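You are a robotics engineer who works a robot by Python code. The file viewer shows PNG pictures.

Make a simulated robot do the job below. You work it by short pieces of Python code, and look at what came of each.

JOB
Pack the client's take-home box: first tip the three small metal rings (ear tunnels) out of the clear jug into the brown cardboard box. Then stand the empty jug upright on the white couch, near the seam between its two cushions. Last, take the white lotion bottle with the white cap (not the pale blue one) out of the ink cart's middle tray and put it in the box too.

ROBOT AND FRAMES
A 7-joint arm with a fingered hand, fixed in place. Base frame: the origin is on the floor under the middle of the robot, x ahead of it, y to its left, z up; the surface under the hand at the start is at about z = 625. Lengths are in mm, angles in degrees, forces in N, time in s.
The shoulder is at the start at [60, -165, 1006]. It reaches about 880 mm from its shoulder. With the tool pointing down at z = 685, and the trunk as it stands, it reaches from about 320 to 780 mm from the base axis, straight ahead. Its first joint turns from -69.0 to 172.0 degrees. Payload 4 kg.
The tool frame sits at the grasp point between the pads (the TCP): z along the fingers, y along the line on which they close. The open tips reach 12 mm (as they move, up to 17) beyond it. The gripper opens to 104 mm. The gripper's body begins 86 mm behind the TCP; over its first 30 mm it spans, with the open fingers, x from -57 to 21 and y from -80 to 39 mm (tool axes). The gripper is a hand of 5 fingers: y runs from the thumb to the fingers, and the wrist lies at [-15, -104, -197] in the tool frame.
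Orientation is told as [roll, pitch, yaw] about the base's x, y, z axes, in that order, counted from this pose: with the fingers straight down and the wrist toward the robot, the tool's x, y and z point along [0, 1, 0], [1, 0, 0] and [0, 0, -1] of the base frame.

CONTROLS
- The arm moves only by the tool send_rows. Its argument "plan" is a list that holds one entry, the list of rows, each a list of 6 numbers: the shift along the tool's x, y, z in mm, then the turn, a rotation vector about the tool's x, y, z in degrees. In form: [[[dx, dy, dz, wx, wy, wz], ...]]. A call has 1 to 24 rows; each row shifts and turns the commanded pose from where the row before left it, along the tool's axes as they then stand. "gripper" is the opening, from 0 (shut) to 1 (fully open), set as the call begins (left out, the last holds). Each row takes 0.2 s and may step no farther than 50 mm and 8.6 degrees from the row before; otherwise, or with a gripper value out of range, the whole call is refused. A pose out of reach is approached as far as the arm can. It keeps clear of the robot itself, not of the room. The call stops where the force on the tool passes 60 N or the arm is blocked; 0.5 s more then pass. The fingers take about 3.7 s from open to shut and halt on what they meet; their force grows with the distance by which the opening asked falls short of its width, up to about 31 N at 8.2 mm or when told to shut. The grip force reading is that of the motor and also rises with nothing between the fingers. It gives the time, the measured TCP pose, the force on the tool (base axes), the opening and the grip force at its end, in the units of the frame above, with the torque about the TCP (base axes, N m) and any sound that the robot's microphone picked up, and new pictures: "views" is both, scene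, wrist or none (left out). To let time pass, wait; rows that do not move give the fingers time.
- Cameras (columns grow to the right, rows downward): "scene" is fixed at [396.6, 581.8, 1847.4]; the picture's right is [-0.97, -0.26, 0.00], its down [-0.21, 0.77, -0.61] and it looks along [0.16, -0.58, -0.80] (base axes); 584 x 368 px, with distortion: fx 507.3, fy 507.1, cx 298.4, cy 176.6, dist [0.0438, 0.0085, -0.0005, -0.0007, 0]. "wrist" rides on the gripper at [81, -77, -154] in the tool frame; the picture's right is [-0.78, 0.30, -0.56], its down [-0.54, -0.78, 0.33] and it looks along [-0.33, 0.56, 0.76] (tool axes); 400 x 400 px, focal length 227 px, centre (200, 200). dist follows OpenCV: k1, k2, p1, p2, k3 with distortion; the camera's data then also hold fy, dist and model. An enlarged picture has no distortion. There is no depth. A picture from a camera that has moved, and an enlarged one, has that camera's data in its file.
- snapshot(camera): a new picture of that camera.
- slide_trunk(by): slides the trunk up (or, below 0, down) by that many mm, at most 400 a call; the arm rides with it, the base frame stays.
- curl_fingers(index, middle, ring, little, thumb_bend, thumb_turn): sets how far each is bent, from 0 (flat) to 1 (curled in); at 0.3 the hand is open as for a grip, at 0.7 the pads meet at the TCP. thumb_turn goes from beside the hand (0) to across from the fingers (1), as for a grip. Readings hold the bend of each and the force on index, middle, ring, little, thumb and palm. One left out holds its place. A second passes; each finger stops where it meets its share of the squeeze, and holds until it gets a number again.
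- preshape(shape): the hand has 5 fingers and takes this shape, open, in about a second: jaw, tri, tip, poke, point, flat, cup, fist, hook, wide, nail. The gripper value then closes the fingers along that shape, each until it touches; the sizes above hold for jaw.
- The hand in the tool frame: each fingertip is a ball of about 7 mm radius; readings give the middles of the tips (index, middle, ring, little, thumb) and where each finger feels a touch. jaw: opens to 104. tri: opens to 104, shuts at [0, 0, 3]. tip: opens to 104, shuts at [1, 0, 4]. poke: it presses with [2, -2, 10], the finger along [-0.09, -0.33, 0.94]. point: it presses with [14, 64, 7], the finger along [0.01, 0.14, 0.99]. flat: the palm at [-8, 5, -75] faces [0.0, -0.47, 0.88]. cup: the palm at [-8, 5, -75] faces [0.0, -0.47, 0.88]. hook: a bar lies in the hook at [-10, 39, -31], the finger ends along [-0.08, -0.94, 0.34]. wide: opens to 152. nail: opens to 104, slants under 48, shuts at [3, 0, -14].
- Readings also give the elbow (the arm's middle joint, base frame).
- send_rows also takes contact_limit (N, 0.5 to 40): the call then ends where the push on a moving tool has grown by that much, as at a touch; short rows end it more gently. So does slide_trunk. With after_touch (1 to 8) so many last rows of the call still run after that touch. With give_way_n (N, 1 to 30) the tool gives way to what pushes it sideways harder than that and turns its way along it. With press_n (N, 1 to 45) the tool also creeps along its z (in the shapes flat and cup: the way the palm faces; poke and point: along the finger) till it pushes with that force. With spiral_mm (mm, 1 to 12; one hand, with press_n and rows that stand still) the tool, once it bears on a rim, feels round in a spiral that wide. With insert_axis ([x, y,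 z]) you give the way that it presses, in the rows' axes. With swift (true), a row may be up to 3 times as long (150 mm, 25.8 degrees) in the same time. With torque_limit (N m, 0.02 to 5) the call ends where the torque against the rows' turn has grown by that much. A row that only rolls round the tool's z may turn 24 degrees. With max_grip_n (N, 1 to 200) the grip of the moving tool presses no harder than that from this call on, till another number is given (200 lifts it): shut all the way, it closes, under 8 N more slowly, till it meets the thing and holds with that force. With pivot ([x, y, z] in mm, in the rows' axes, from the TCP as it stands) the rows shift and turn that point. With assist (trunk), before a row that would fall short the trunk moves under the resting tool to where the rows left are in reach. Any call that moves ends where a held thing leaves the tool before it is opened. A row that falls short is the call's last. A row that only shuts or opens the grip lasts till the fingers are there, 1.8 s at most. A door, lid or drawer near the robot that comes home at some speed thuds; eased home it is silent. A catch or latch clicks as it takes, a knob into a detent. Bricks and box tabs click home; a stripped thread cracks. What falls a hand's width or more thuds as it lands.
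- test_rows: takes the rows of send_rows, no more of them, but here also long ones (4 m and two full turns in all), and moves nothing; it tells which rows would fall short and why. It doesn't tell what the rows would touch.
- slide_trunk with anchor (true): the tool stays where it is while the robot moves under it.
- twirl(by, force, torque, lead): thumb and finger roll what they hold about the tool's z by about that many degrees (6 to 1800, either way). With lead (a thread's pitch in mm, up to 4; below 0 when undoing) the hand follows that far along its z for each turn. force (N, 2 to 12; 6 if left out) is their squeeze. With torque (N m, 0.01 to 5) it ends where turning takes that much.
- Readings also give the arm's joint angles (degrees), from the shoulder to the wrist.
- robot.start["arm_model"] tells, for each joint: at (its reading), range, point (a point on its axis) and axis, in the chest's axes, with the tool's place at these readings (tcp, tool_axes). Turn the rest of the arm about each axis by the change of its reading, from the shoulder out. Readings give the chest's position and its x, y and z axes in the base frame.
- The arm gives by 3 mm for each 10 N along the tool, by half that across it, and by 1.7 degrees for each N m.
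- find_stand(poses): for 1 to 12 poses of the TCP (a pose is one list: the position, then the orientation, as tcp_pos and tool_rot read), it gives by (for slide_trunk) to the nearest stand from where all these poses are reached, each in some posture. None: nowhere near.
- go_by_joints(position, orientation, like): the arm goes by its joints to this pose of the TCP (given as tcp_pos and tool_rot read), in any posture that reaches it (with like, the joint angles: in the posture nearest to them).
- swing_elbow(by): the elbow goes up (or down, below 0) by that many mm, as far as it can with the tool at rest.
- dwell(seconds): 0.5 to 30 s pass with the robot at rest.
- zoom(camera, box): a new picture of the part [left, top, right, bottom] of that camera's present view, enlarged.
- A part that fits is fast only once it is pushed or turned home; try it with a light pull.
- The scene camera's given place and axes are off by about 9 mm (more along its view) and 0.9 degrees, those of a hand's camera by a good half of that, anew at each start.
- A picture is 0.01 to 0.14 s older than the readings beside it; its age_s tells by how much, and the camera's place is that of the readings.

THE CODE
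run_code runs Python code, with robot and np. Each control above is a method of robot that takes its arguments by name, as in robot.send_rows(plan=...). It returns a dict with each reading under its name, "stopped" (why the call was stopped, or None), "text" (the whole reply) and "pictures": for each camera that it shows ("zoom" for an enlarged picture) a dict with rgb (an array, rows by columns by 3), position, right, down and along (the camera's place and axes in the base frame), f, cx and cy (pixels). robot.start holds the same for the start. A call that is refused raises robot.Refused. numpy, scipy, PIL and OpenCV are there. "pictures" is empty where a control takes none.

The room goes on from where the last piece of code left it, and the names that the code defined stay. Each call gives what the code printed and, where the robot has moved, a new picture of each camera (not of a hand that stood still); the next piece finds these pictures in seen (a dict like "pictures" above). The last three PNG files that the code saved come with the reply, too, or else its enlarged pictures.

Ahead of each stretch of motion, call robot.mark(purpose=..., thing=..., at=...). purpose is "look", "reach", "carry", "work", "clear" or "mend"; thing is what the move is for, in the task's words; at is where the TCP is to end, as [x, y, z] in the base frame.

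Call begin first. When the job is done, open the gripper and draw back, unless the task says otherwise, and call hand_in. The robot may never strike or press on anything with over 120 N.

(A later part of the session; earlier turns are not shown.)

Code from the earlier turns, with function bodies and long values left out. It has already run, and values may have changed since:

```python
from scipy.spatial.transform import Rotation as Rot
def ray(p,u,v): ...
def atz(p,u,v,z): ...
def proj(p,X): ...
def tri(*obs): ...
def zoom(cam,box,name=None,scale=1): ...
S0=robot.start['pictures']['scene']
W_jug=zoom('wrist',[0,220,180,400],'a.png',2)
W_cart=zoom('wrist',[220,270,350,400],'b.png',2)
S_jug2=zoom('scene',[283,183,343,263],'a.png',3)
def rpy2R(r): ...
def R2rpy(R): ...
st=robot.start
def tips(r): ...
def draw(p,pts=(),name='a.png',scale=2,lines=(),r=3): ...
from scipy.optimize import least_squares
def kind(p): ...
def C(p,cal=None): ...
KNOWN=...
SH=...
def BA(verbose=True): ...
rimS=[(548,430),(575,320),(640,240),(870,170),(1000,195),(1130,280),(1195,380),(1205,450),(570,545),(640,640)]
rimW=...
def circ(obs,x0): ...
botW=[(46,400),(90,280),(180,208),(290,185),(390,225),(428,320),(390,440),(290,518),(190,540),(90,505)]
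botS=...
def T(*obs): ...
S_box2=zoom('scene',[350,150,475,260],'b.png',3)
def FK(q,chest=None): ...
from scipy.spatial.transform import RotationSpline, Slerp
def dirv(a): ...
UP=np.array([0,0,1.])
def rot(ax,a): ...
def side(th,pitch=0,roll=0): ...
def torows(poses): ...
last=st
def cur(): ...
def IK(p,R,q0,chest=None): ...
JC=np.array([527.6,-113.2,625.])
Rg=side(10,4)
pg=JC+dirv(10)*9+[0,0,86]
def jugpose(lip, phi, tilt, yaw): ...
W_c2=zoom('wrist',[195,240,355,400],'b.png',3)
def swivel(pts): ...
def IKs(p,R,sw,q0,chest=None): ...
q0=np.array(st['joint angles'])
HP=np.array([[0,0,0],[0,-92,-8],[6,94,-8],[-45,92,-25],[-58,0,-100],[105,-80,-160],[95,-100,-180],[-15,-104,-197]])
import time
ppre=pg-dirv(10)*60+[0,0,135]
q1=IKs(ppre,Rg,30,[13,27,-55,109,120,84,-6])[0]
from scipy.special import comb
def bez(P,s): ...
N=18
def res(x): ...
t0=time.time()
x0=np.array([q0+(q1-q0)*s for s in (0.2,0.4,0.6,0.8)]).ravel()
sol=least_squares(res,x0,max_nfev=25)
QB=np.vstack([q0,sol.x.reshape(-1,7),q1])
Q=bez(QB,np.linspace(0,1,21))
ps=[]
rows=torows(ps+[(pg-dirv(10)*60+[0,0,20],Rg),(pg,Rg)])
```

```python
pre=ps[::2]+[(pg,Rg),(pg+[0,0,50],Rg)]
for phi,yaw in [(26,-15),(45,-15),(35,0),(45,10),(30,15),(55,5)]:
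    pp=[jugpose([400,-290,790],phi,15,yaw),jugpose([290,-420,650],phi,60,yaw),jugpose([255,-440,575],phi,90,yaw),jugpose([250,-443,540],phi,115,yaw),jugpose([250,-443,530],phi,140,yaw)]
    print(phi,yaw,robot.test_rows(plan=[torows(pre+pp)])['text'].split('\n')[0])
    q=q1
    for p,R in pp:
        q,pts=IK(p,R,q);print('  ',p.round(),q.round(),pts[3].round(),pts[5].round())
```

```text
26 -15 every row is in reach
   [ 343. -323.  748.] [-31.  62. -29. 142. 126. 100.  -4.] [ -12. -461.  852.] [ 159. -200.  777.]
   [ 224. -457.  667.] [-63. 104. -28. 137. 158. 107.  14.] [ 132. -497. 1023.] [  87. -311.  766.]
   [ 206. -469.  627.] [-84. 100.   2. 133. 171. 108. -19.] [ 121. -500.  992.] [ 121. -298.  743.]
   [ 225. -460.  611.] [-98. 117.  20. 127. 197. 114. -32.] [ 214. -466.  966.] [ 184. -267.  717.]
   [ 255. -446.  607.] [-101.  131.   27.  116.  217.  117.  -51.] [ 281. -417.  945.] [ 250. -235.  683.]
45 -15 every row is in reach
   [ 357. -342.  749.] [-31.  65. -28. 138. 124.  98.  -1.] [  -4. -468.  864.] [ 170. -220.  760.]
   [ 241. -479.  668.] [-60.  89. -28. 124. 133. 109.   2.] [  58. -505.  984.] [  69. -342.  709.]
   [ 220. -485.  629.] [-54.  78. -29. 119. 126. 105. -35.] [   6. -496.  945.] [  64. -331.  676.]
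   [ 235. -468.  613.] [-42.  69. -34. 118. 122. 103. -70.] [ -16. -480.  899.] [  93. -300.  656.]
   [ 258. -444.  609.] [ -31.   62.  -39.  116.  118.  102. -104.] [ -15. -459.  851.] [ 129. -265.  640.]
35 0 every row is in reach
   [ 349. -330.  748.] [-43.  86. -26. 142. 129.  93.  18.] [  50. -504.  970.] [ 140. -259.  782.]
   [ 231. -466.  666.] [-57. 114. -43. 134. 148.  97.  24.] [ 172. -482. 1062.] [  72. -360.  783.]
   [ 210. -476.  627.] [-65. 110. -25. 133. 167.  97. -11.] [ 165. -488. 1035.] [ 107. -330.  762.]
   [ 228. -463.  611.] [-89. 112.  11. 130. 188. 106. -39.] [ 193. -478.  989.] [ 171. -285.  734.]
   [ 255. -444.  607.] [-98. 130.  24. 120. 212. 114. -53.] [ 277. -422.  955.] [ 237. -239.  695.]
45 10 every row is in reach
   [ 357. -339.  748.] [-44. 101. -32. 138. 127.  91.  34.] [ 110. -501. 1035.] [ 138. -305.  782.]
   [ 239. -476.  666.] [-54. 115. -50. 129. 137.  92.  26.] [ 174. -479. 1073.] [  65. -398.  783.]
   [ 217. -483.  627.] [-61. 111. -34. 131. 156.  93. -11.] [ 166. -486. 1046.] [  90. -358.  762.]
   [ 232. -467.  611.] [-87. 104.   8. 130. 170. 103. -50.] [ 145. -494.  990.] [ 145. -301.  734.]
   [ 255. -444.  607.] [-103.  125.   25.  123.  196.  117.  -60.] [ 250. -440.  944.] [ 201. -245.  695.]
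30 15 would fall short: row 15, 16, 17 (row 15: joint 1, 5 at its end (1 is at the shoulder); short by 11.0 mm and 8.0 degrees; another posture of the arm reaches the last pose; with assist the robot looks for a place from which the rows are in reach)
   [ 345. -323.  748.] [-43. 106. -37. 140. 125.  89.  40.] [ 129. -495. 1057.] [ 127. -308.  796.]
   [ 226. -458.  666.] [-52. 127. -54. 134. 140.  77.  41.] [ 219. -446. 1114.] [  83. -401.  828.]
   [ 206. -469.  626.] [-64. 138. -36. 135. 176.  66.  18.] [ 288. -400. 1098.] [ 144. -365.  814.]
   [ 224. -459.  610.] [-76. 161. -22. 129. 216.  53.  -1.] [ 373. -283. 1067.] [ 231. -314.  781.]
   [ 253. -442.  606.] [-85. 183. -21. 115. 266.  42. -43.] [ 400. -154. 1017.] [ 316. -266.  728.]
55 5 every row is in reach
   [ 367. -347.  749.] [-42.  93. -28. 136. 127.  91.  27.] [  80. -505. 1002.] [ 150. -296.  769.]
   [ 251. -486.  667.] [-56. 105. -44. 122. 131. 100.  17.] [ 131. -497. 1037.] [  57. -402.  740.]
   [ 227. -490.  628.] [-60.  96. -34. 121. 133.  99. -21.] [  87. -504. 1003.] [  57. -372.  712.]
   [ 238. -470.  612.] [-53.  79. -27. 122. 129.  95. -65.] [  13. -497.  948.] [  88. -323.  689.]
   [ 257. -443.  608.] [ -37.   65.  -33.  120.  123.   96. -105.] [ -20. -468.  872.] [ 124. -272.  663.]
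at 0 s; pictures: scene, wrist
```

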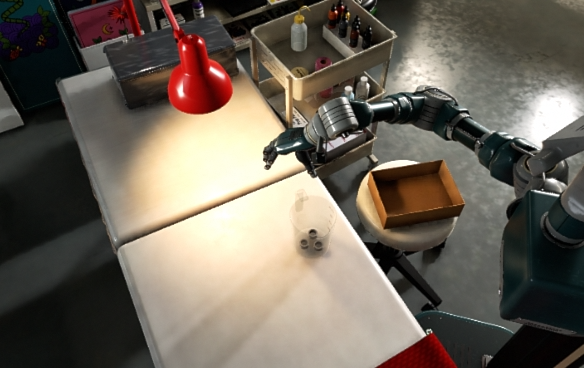

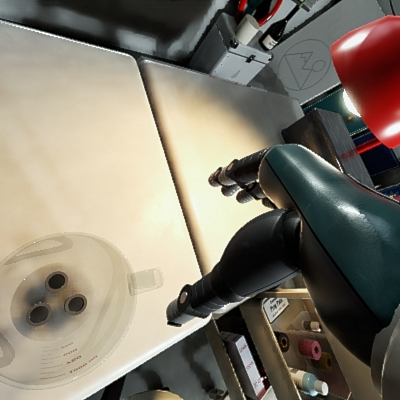

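```python
def resample(dense,vmax=30,wmax=8.0,ease=(0.4,0.75),n=None):
    P=np.array([p for p,R in dense]);Rs=Rot.from_matrix(np.array([R for p,R in dense]))
    dl=np.linalg.norm(np.diff(P,axis=0),axis=1)/vmax;da=np.degrees((Rs[1:]*Rs[:-1].inv()).magnitude())/wmax
    c=np.r_[0,np.cumsum(np.maximum(np.maximum(dl,da),1e-6))]
    e=list(ease);m=max(0,int(np.ceil(c[-1]-2*sum(e))))
    w=np.array(e+[1]*m+e[::-1]);s=np.minimum(np.r_[0,np.cumsum(w)]/w.sum()*c[-1],c[-1])
    sl=Slerp(c,Rs)
    return [(np.array([np.interp(x,c,P[:,k]) for k in range(3)]),sl(x).as_matrix()) for x in s]
def poly(way,k=30,smooth=0.35):
    # polyline through poses with rounded corners
    P=np.array([p for p,R in way],float);Rs=Rot.from_matrix(np.array([R for p,R in way]));n=len(way)-1
    Qs=Rs.as_quat()
    for i in range(1,n+1):
        if Qs[i]@Qs[i-1]<0:Qs[i]*=-1
    V=np.c_[P,Qs];out=[]
    for t in np.linspace(0,n,n*k+1):
        j=int(round(t))
        if 0<j<n and abs(t-j)<smooth:
            u=(t-j+smooth)/(2*smooth);a=V[j]+(V[j-1]-V[j])*smooth;b=V[j]+(V[j+1]-V[j])*smooth
            v=(1-u)**2*a+2*u*(1-u)*V[j]+u*u*b
        else:
            i=min(int(t),n-1);v=V[i]+(V[i+1]-V[i])*(t-i)
        out.append((v[:3],Rot.from_quat(v[3:]).as_matrix()))
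    return out
CMD=cur()
def show(r):
    for k in ['stopped','time_s','tcp_pos','tool_rot','ft_force','moment','gripper_width','finger_force','finger forces','joint angles','elbow','chest position']: print(k,r.get(k),end='; ')
    print([l for l in r['text'].split('\n') if 'sound' in l or 'touch' in l or 'short' in l or 'hear' in l])
def run(poses,**kw):
    global last,CMD
    rows=torows(poses)
    for i in range(0,len(rows),24):
        last=robot.send_rows(plan=[rows[i:i+24]],**kw)
        if last['stopped']: CMD=cur();show(last);return False
    CMD=poses[-1];show(last)
    p,R=cur();print('err',(p-CMD[0]).round(1),np.degrees(Rot.from_matrix(R@CMD[1].T).magnitude()).round(2))
    return True
pnear=pg-dirv(10)*60+[0,0,14]
dense=[(FK(q)[0],Rot.from_matrix(FK(q)[1]).as_matrix()) for q in bez(QB,np.linspace(0,1,101))]
d0=cur()[0]-dense[0][0]
dense=[(p+d0*(1-i/100),R) for i,(p,R) in enumerate(dense)];dense[0]=cur();dense[-1]=(ppre,Rg)
dense+=[(p,Rg) for p in bez([ppre,ppre+[3,4,-40],pnear+[-8,-1,30],pnear],np.linspace(0,1,21))[1:]]
reach=resample(dense,30,8.3,ease=(0.5,));print(len(reach))
robot.mark(purpose='reach',thing='clear jug',at=list(map(float,pg)))
last=robot.preshape(shape='wide');print(last['fingertips'],last['gripper_width'])
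run(reach[:25])
r1=last
S_h1=zoom('scene',[int(x) for x in np.r_[proj(C(S0),cur()[0])[0]-[60,50],proj(C(S0),cur()[0])[0]+[60,50]]])
draw(C(S_h1),tips(last),'a.png');print(proj(C(S_h1),tips(last))*2)
```

```text
45
[[5.7, 81.8, -13.6], [-10.9, 83.4, -11.9], [-28.5, 82.6, -16.3], [-44.7, 75.2, -34.2], [-0.8, -83.0, -13.8]] 149.9
stopped None; time_s 6.2; tcp_pos [356.9, -102.7, 1061.3]; tool_rot [149.2, -4.5, 163.0]; ft_force [1.1, 0.2, 0.3]; moment [0.0, -0.01, 0.01]; gripper_width 151.4; finger_force 0.1; finger forces [0.1, 0.0, 0.0, 0.1, 0.1, 0.0]; joint angles [42.6, 23.9, -51.3, 102.5, 24.3, 106.1, -83.9]; elbow [285.2, -287.8, 780.8]; chest position [1.7, -1.7, 1006.5]; []
err [ 0.9 -0.5  2.3] 0.33
[[860.15 541.38]
 [878.17 520.86]
 [887.96 521.71]
 [862.   565.58]
 [298.64 317.48]]
at 6 s; pictures: scene, wrist, a.png
```

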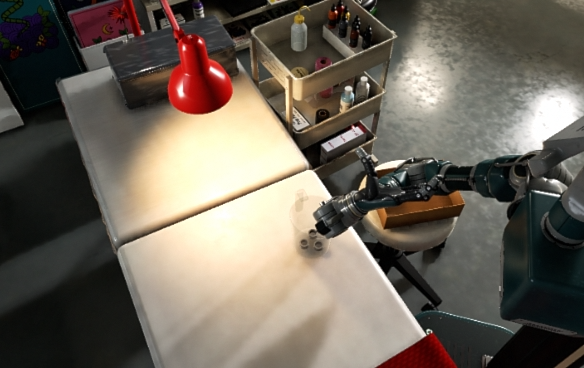

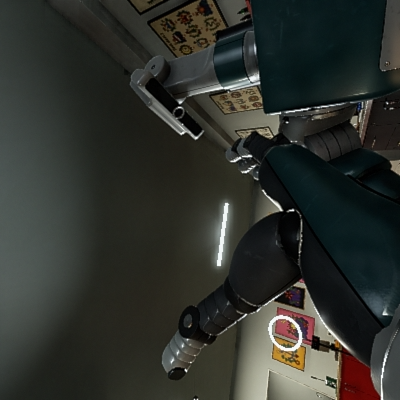

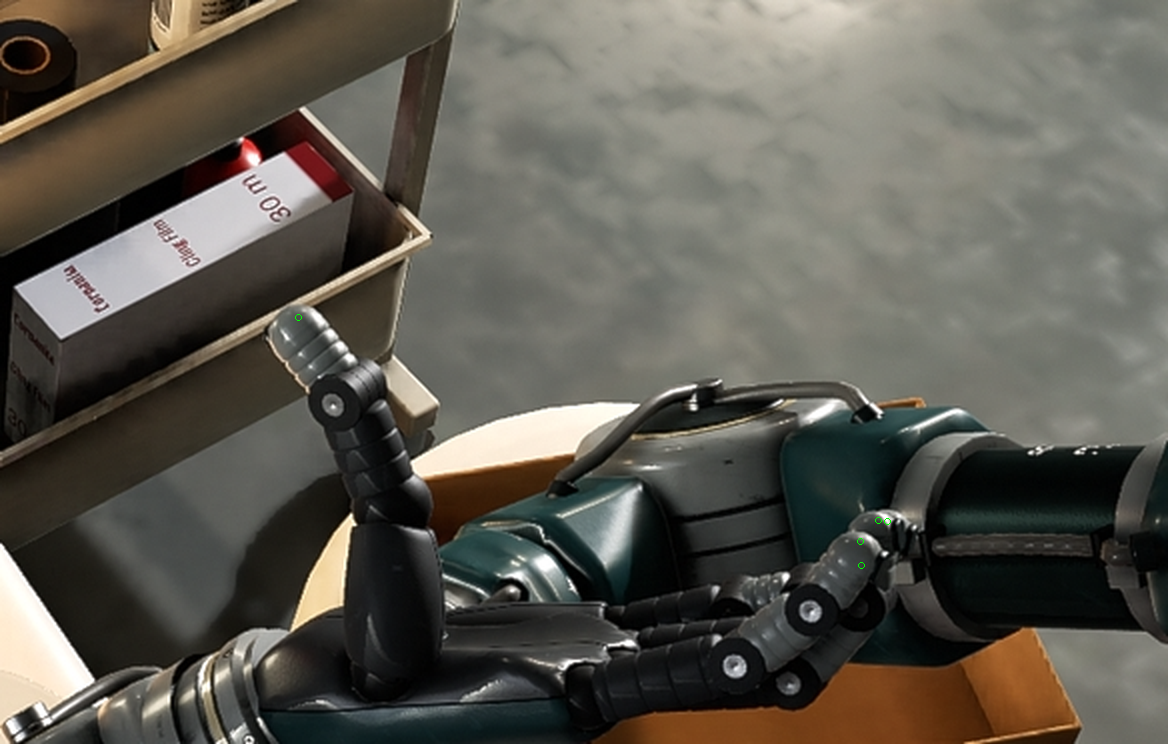

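```python
KNOWN+=[(S_h1,857/2,556/2,tips(r1)[0],0.9),(S_h1,298/2,334/2,tips(r1)[4],0.9)]
S_c3=zoom('scene',[280,40,400,175],'a.png',3)
S_b2=zoom('scene',[305,65,402,127],'b.png',3)
run(reach[24:])
r2=last
W2=robot.snapshot(camera='wrist')['pictures']['wrist']
def ring(c,r,z): return [np.r_[c[:2],z]+dirv(a)*r for a in range(0,361,10)]
draw(C(W2),tips(last),'c.png',3,lines=[ring(JC,60,767),ring(JC,50,625),[JC+dirv(-53.8)*90+[0,0,130],JC+dirv(-53.8)*90+[0,0,35]]])
```

```text
stopped None; time_s 10.7; tcp_pos [476.7, -122.0, 727.3]; tool_rot [86.1, 0.0, -80.2]; ft_force [-0.8, -0.5, 0.6]; moment [0.0, 0.02, 0.01]; gripper_width 151.4; finger_force 0.1; finger forces [0.1, 0.0, 0.1, 0.0, 0.0, 0.0]; joint angles [-3.9, 23.8, -43.6, 120.0, 109.9, 77.5, -13.5]; elbow [56.8, -290.4, 688.6]; chest position [2.1, -2.7, 1005.6]; []
err [-0.7  0.1  2.3] 0.22
at 11 s; pictures: scene, wrist, a.png, b.png, c.png
```

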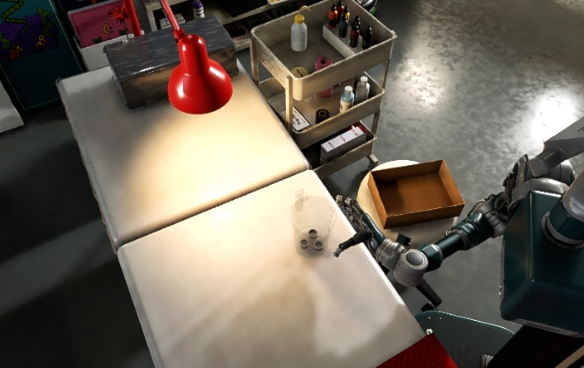

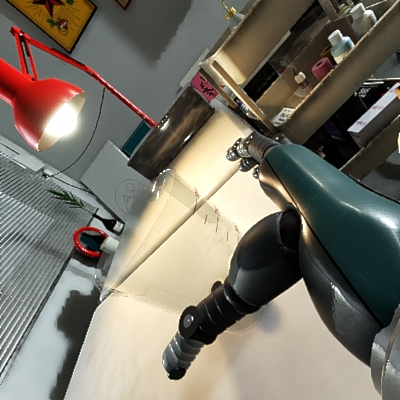

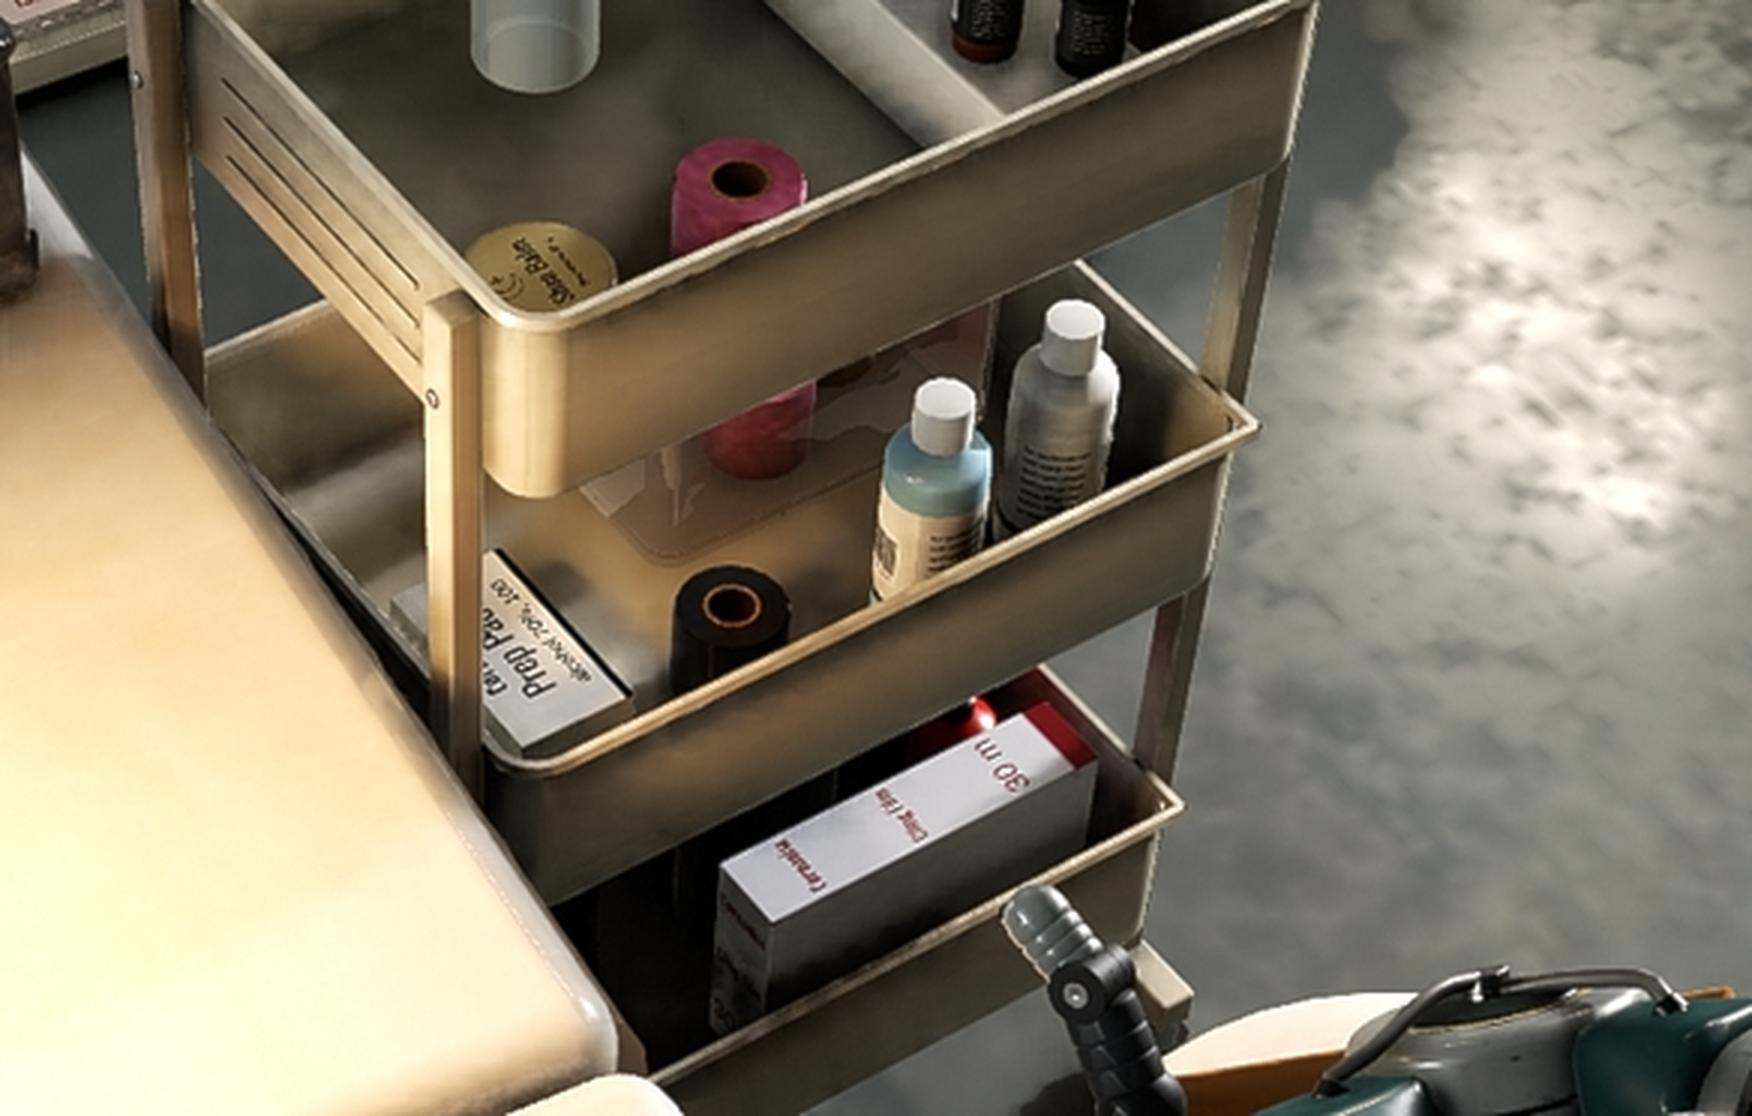

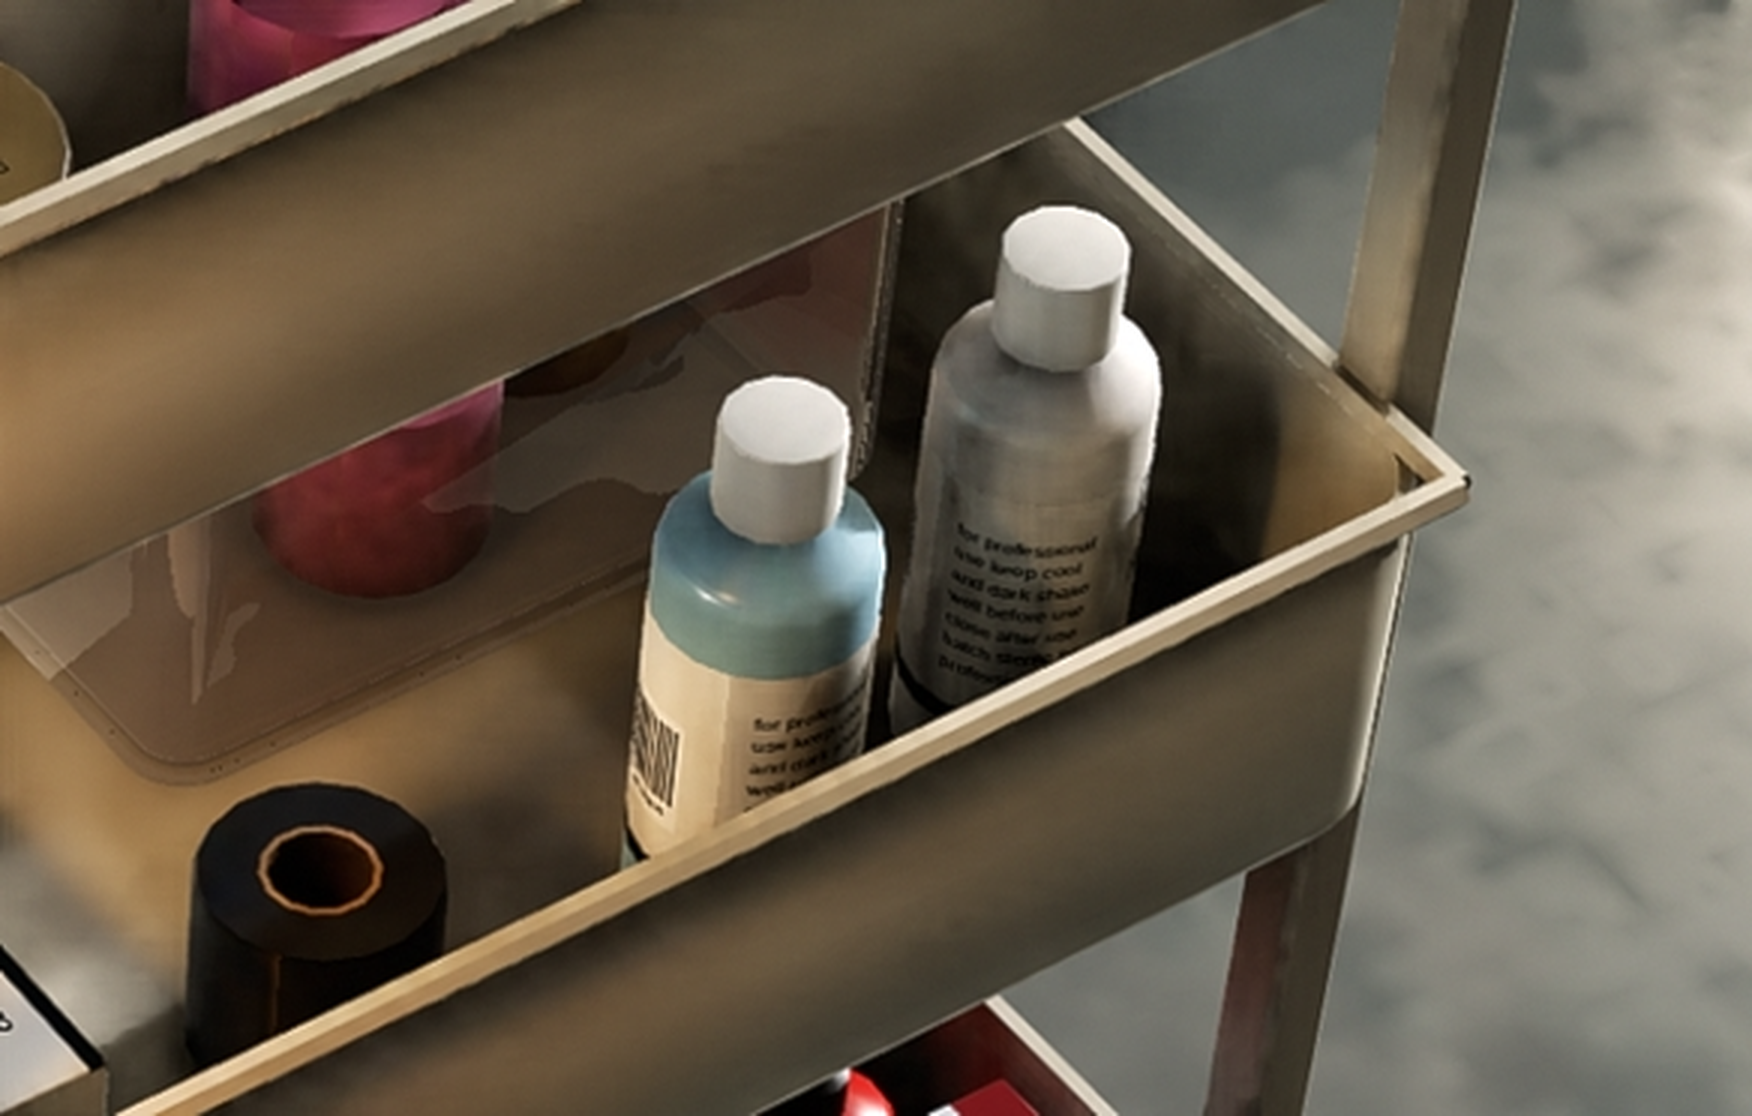

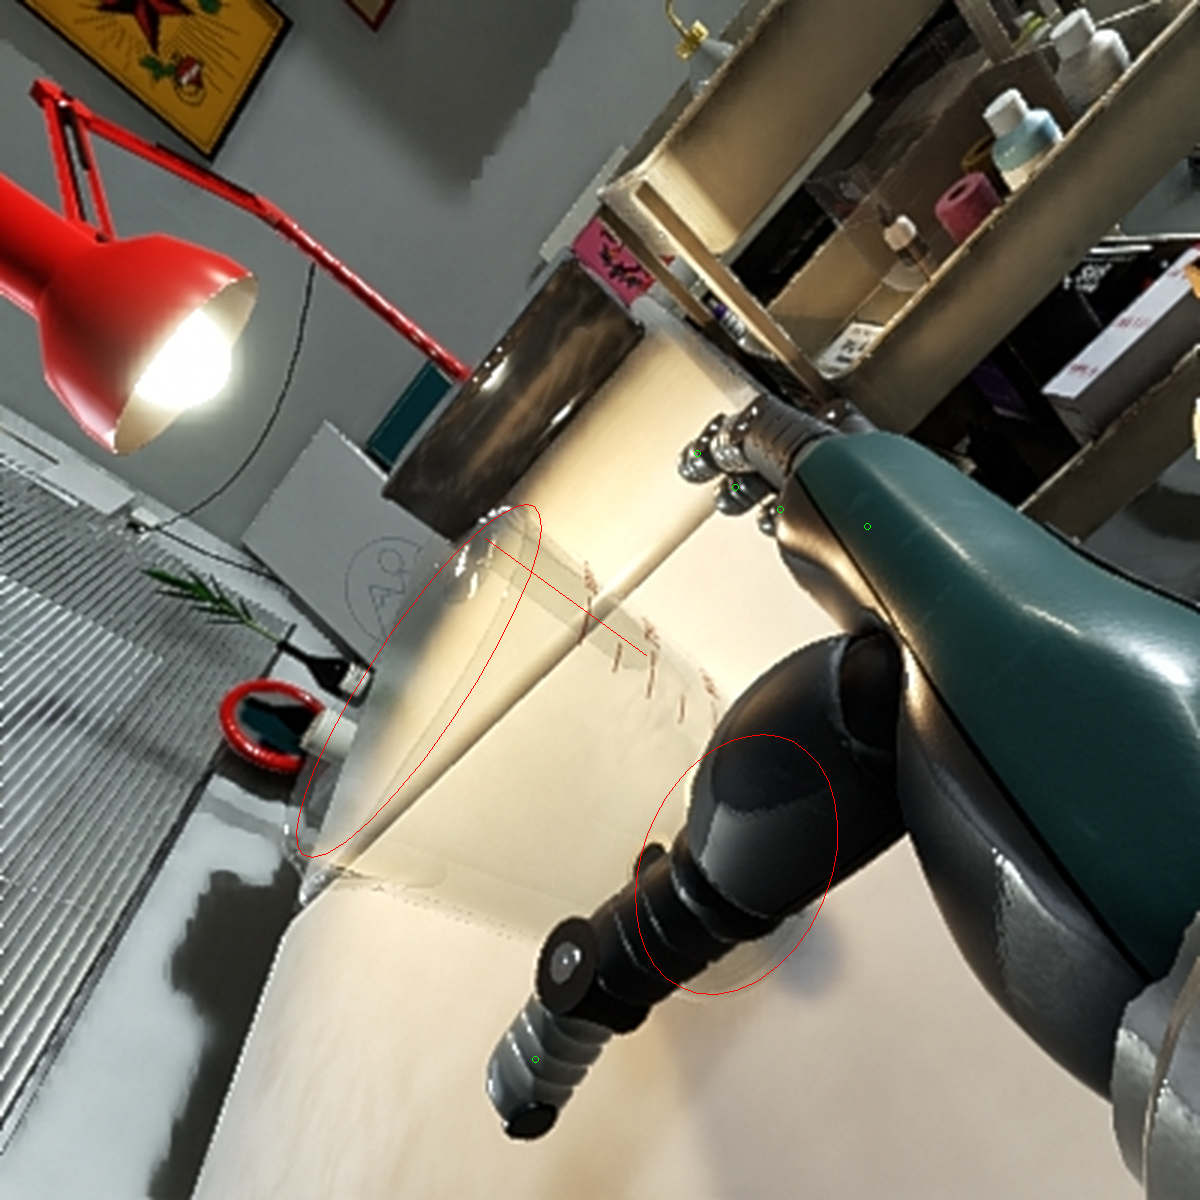

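```python
W2c=zoom('wrist',[260,0,400,140],'a.png',3)
W2d=zoom('wrist',[180,0,320,140],'b.png',3)
S_h2=zoom('scene',[280,180,430,290])
print(last['fingertips'])
draw(C(S_h2),tips(last),'c.png',3,lines=[ring(JC,60,767),ring(JC,50,625)]);print(proj(C(S_h2),tips(last))*3)
```

```text
[[6.4, 83.2, -13.5], [-11.6, 83.1, -12.6], [-27.9, 83.2, -17.4], [-46.0, 78.0, -38.2], [-0.1, -83.5, -14.4]]
[[712.63 171.72]
 [709.2  211.09]
 [727.13 246.15]
 [803.44 302.54]
 [692.89 742.05]]
at 11 s; pictures: a.png, b.png, c.png
```

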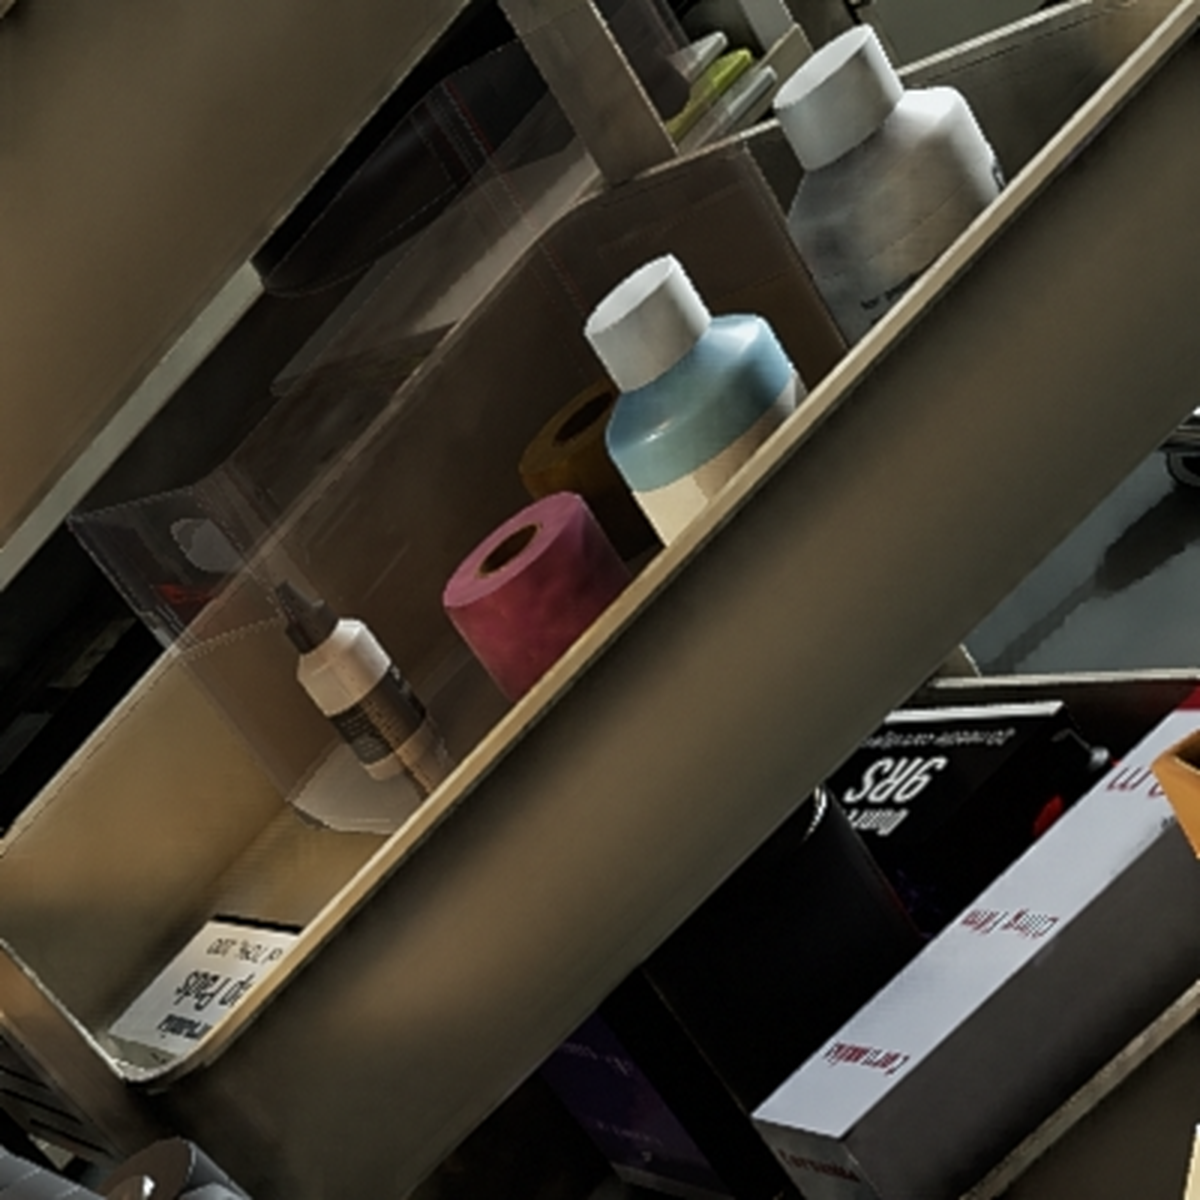

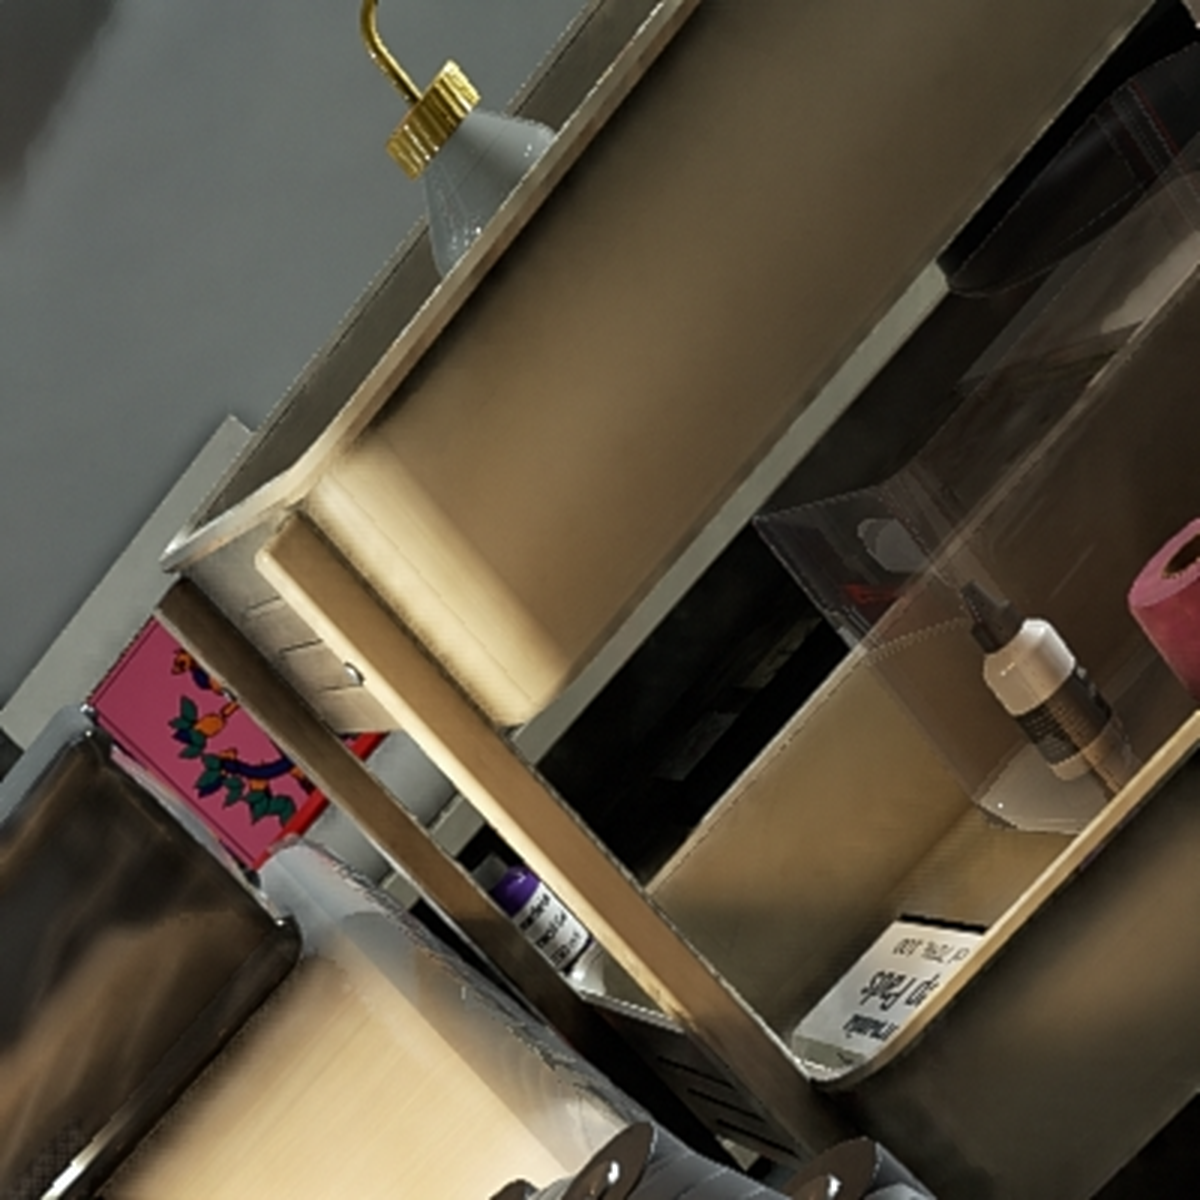

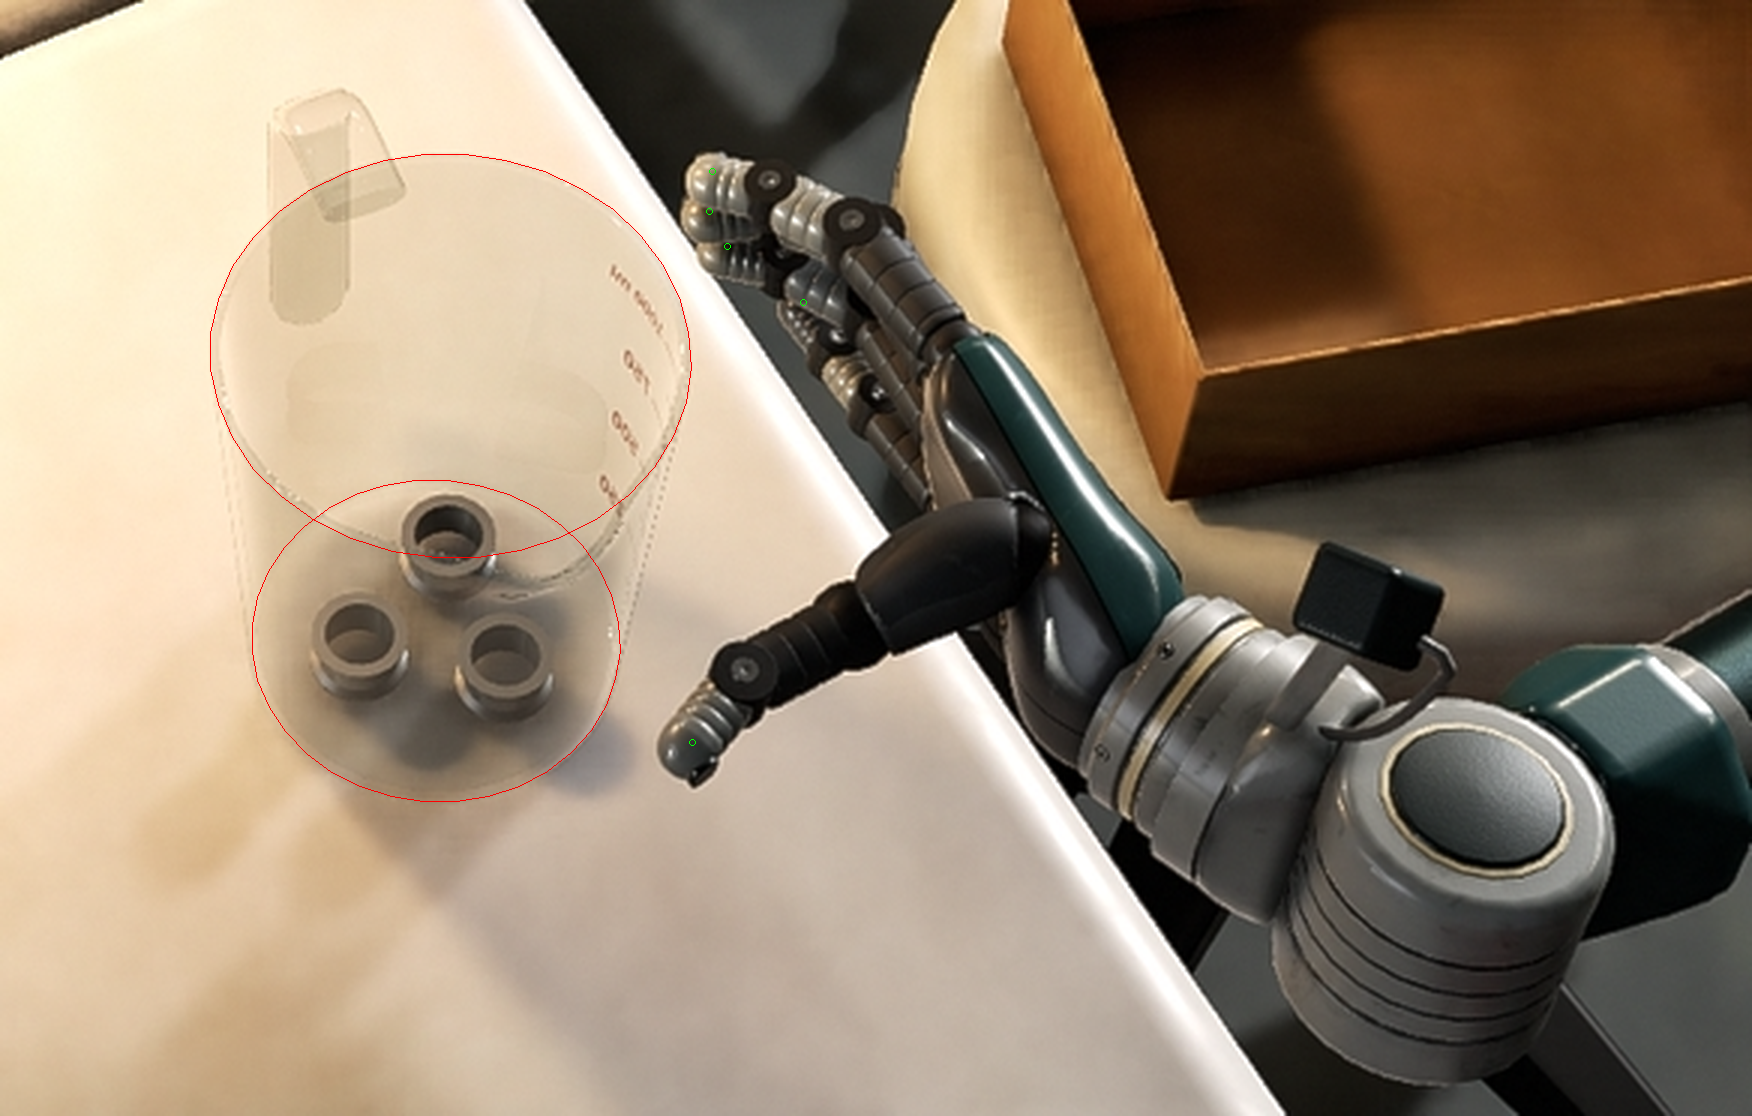

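```python
T2=tips(r2)
KNOWN+=[(S_h2,711/3,178/3,T2[0],0.9),(S_h2,707/3,216/3,T2[1],0.9),(S_h2,689/3,750/3,T2[4],0.9),(W2,699/3,464/3,T2[0],1),(W2,735/3,496/3,T2[1],1),(W2,526/3,1085/3,T2[4],1)]
KNOWN=[(p,u,v,X,1.5) for p,u,v,X,s in KNOWN]
SH['bcap']=([(S_b2,783/3,418/3),(W_cart,646/2,731/2),(W2c,630/3,296/3)],1)
SH['wcap']=([(S_b2,1066/3,248/3),(W2c,821/3,68/3)],1)
SH['film1']=([(S_c3,722/3,864/3),(W_c2,361/3,716/3),(W2c,752/3,1116/3)],1)
SH['film2']=([(S_c3,772/3,922/3),(W_c2,303/3,772/3),(W2c,840/3,1137/3)],1)
SH['pads']=([(S_c3,498/3,548/3),(W_c2,708/3,488/3),(W2c,215/3,915/3)],1.2)
SH['screw']=([(S_c3,432/3,398/3),(W2d,354/3,674/3)],1)
SH['black']=([(S_b2,320/3,869/3),(W_c2,668/3,768/3)],1)
SH['pink']=([(W2c,510/3,550/3),(W_c2,910/3,826/3)],1)
SH['boxc']=([(S_box2,450/3,213/3),(W2c,1153/3,768/3)],1.5)
P=BA()
print(circ([(S_jug2,u/3,v/3) for u,v in rimS]+[(W_jug,u/2,v/2) for u,v in rimW],[540,-110,760,60])[0])
print(circ([(S_jug2,u/3,v/3) for u,v in botS]+[(W_jug,u/2,v/2) for u,v in botW],[540,-110,630,50])[0])
def intool(p,u,v,x):
    t,R=cur();o,d=ray(C(p),u,v);o=R.T@(o-t);d=R.T@d;return (o+d*(x-o[0])/d[0]).round()
for n,u,v,x in [('iDIP',770,180,15),('iPIP',850,218,16),('iMCP',945,350,8),('tIP',742,668,10),('tMCP',870,615,0),('tbase',1030,530,0),('thenar in',900,525,0),('thenar in',940,505,0),('thenar in',856,570,0),('palm',922,400,8),('palm',925,460,0),('cam',1323,543,92),('cam',1440,585,92),('cam',1295,625,70)]: print(n,intool(S_h2,u/3,v/3,x))
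```

```text
{'s': array([ 7.3 , -3.22, -1.91,  0.04,  0.42, -0.09]), 'w': array([-1.31,  3.02,  3.24, -0.57, -0.46,  0.01])} 16.20160553340894
[ 1.46 -0.64 -0.21  0.07  0.76 -0.17 -0.44  1.01  0.65 -1.64 -1.32  0.04  0.65  0.54  0.55  1.22 -0.07  0.9   0.28  0.41  0.62  1.57 -0.61  1.25
 -0.72  0.2   0.1  -0.35  0.18 -1.39  0.47 -0.01  0.55  0.19  0.16 -0.34 -0.09 -1.37  0.33 -0.88  0.57 -2.31  0.1   0.    0.01 -0.08 -0.03 -0.
 -0.01  0.03 -0.38  0.01 -0.02  0.33  0.33 -0.11 -0.21 -0.21 -0.13 -0.12 -0.49 -0.16 -0.2   0.42 -0.03 -0.07 -0.08  0.03  0.06 -0.01 -0.03  0.03
 -0.39  0.08  0.03  0.29  0.03 -0.03  0.07 -0.16 -0.2  -0.09 -0.   -0.06 -0.01 -0.12 -0.1   0.09 -0.06  0.05 -0.11  0.08  0.04 -0.12  0.07  0.01
  0.02 -0.06 -0.03  0.23  0.15  0.16 -0.91  0.33  0.39 -0.64]
r1 [ 529.73 -134.53  645.92]
r2 [545.45 -98.96 644.73]
r3 [ 506.49 -102.9   644.52]
bcap [ 560.36 -811.63  567.13]
hin [ 561.11 -152.2   772.47]
far [1034.04   33.92  617.24]
wcap [ 514.17 -876.94  567.19]
film1 [ 634.46 -742.62  306.71]
film2 [ 602.69 -714.83  305.18]
pads [ 748.09 -747.81  486.25]
screw [ 732.17 -589.95  722.74]
black [ 638.35 -747.59  478.86]
pink [ 660.22 -900.42  483.88]
boxc [ 417.17 -450.34  567.83]
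[ 527.73 -113.35  769.07   59.88]
[ 527.53 -112.42  630.33   48.38]
iDIP [ 15.  77. -28.]
iPIP [ 16.  65. -50.]
iMCP [  8.  31. -75.]
tIP [ 10. -66. -26.]
tMCP [  0. -44. -57.]
tbase [  0. -17. -97.]
thenar in [  0. -17. -64.]
thenar in [  0. -11. -74.]
thenar in [  0. -31. -54.]
palm [  8.  15. -69.]
palm [  0.   2. -70.]
cam [  92.  -73. -159.]
cam [  92.  -83. -185.]
cam [  70.  -82. -155.]
at 11 s; pictures: none, as the robot has not moved
```

```python
JC=np.array([527.6,-112.6,626.])
pg=np.r_[JC[:2],709]+dirv(10)*5
robot.mark(purpose='reach',thing='clear jug',at=list(map(float,pg)))
run(resample([(p,Rg) for p in bez([CMD[0],pg-dirv(10)*40,pg],np.linspace(0,1,21))],14))
run([CMD]*7,gripper=0.0,max_grip_n=22)
print(last['text'])
S_h3=zoom('scene',[275,180,405,285])
draw(C(S_h3),tips(last),'c.png',3,lines=[ring(JC,60,769),ring(JC,50,626)])
```

```text
stopped None; time_s 13.1; tcp_pos [533.6, -110.7, 708.9]; tool_rot [86.0, 0.0, -80.3]; ft_force [-0.8, -0.6, -0.5]; moment [0.0, 0.0, 0.01]; gripper_width 151.5; finger_force 0.1; finger forces [0.1, 0.0, 0.0, 0.0, 0.0, 0.1]; joint angles [3.0, 19.2, -42.1, 109.6, 112.2, 73.6, -12.1]; elbow [94.2, -265.1, 684.0]; chest position [2.4, -2.6, 1005.6]; []
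err [ 1.1  1.  -0.1] 0.3
stopped None; time_s 16.1; tcp_pos [533.5, -110.9, 709.2]; tool_rot [86.0, -0.2, -80.3]; ft_force [-0.1, -1.1, 0.4]; moment [-0.08, -0.12, -0.02]; gripper_width 110.4; finger_force 21.8; finger forces [15.5, 9.0, 2.1, 0.0, 25.7, 0.0]; joint angles [3.0, 19.3, -42.2, 109.5, 111.9, 73.7, -12.0]; elbow [94.2, -265.1, 684.0]; chest position [2.2, -2.7, 1005.6]; ['touch: [[7.6, 50.9, -14.4], [-10.7, 54.1, 4.5], [-27.2, 51.1, 1.4], -, [1.7, -59.5, -13.6]]']
err [1.  0.8 0.2] 0.36
time_s: 16.1
tcp_pos: [533.5, -110.9, 709.2]
tool_rot: [86.0, -0.2, -80.3]
ft_force: [-0.1, -1.1, 0.4]
mean force: [-0.1, -0.34, 0.18]
moment: [-0.08, -0.12, -0.02]
gripper_width: 110.4
finger_force: 21.8
shape: wide
bend: [0.3, 0.31, 0.32, 0.35, 0.14, 0.96]
finger forces: [15.5, 9.0, 2.1, 0.0, 25.7, 0.0]
fingertips: [[6.8, 60.5, 2.3], [-11.3, 58.3, 3.8], [-26.4, 56.7, 1.1], [-42.4, 52.5, -15.5], [0.9, -66.9, -2.2]]
touch: [[7.6, 50.9, -14.4], [-10.7, 54.1, 4.5], [-27.2, 51.1, 1.4], -, [1.7, -59.5, -13.6]]
joint angles: [3.0, 19.3, -42.2, 109.5, 111.9, 73.7, -12.0]
elbow: [94.2, -265.1, 684.0]
joints allow a turn about the tool's z of: [70.0, -360.0]
trunk travel left (down, up): [-501.0, 409.0]
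chest position: [2.2, -2.7, 1005.6]
chest axes: [[1.0, 0.0, -0.001], [0.0, 1.0, 0.0018], [0.001, -0.0018, 1.0]]
at 16 s; pictures: scene, wrist, c.png
```

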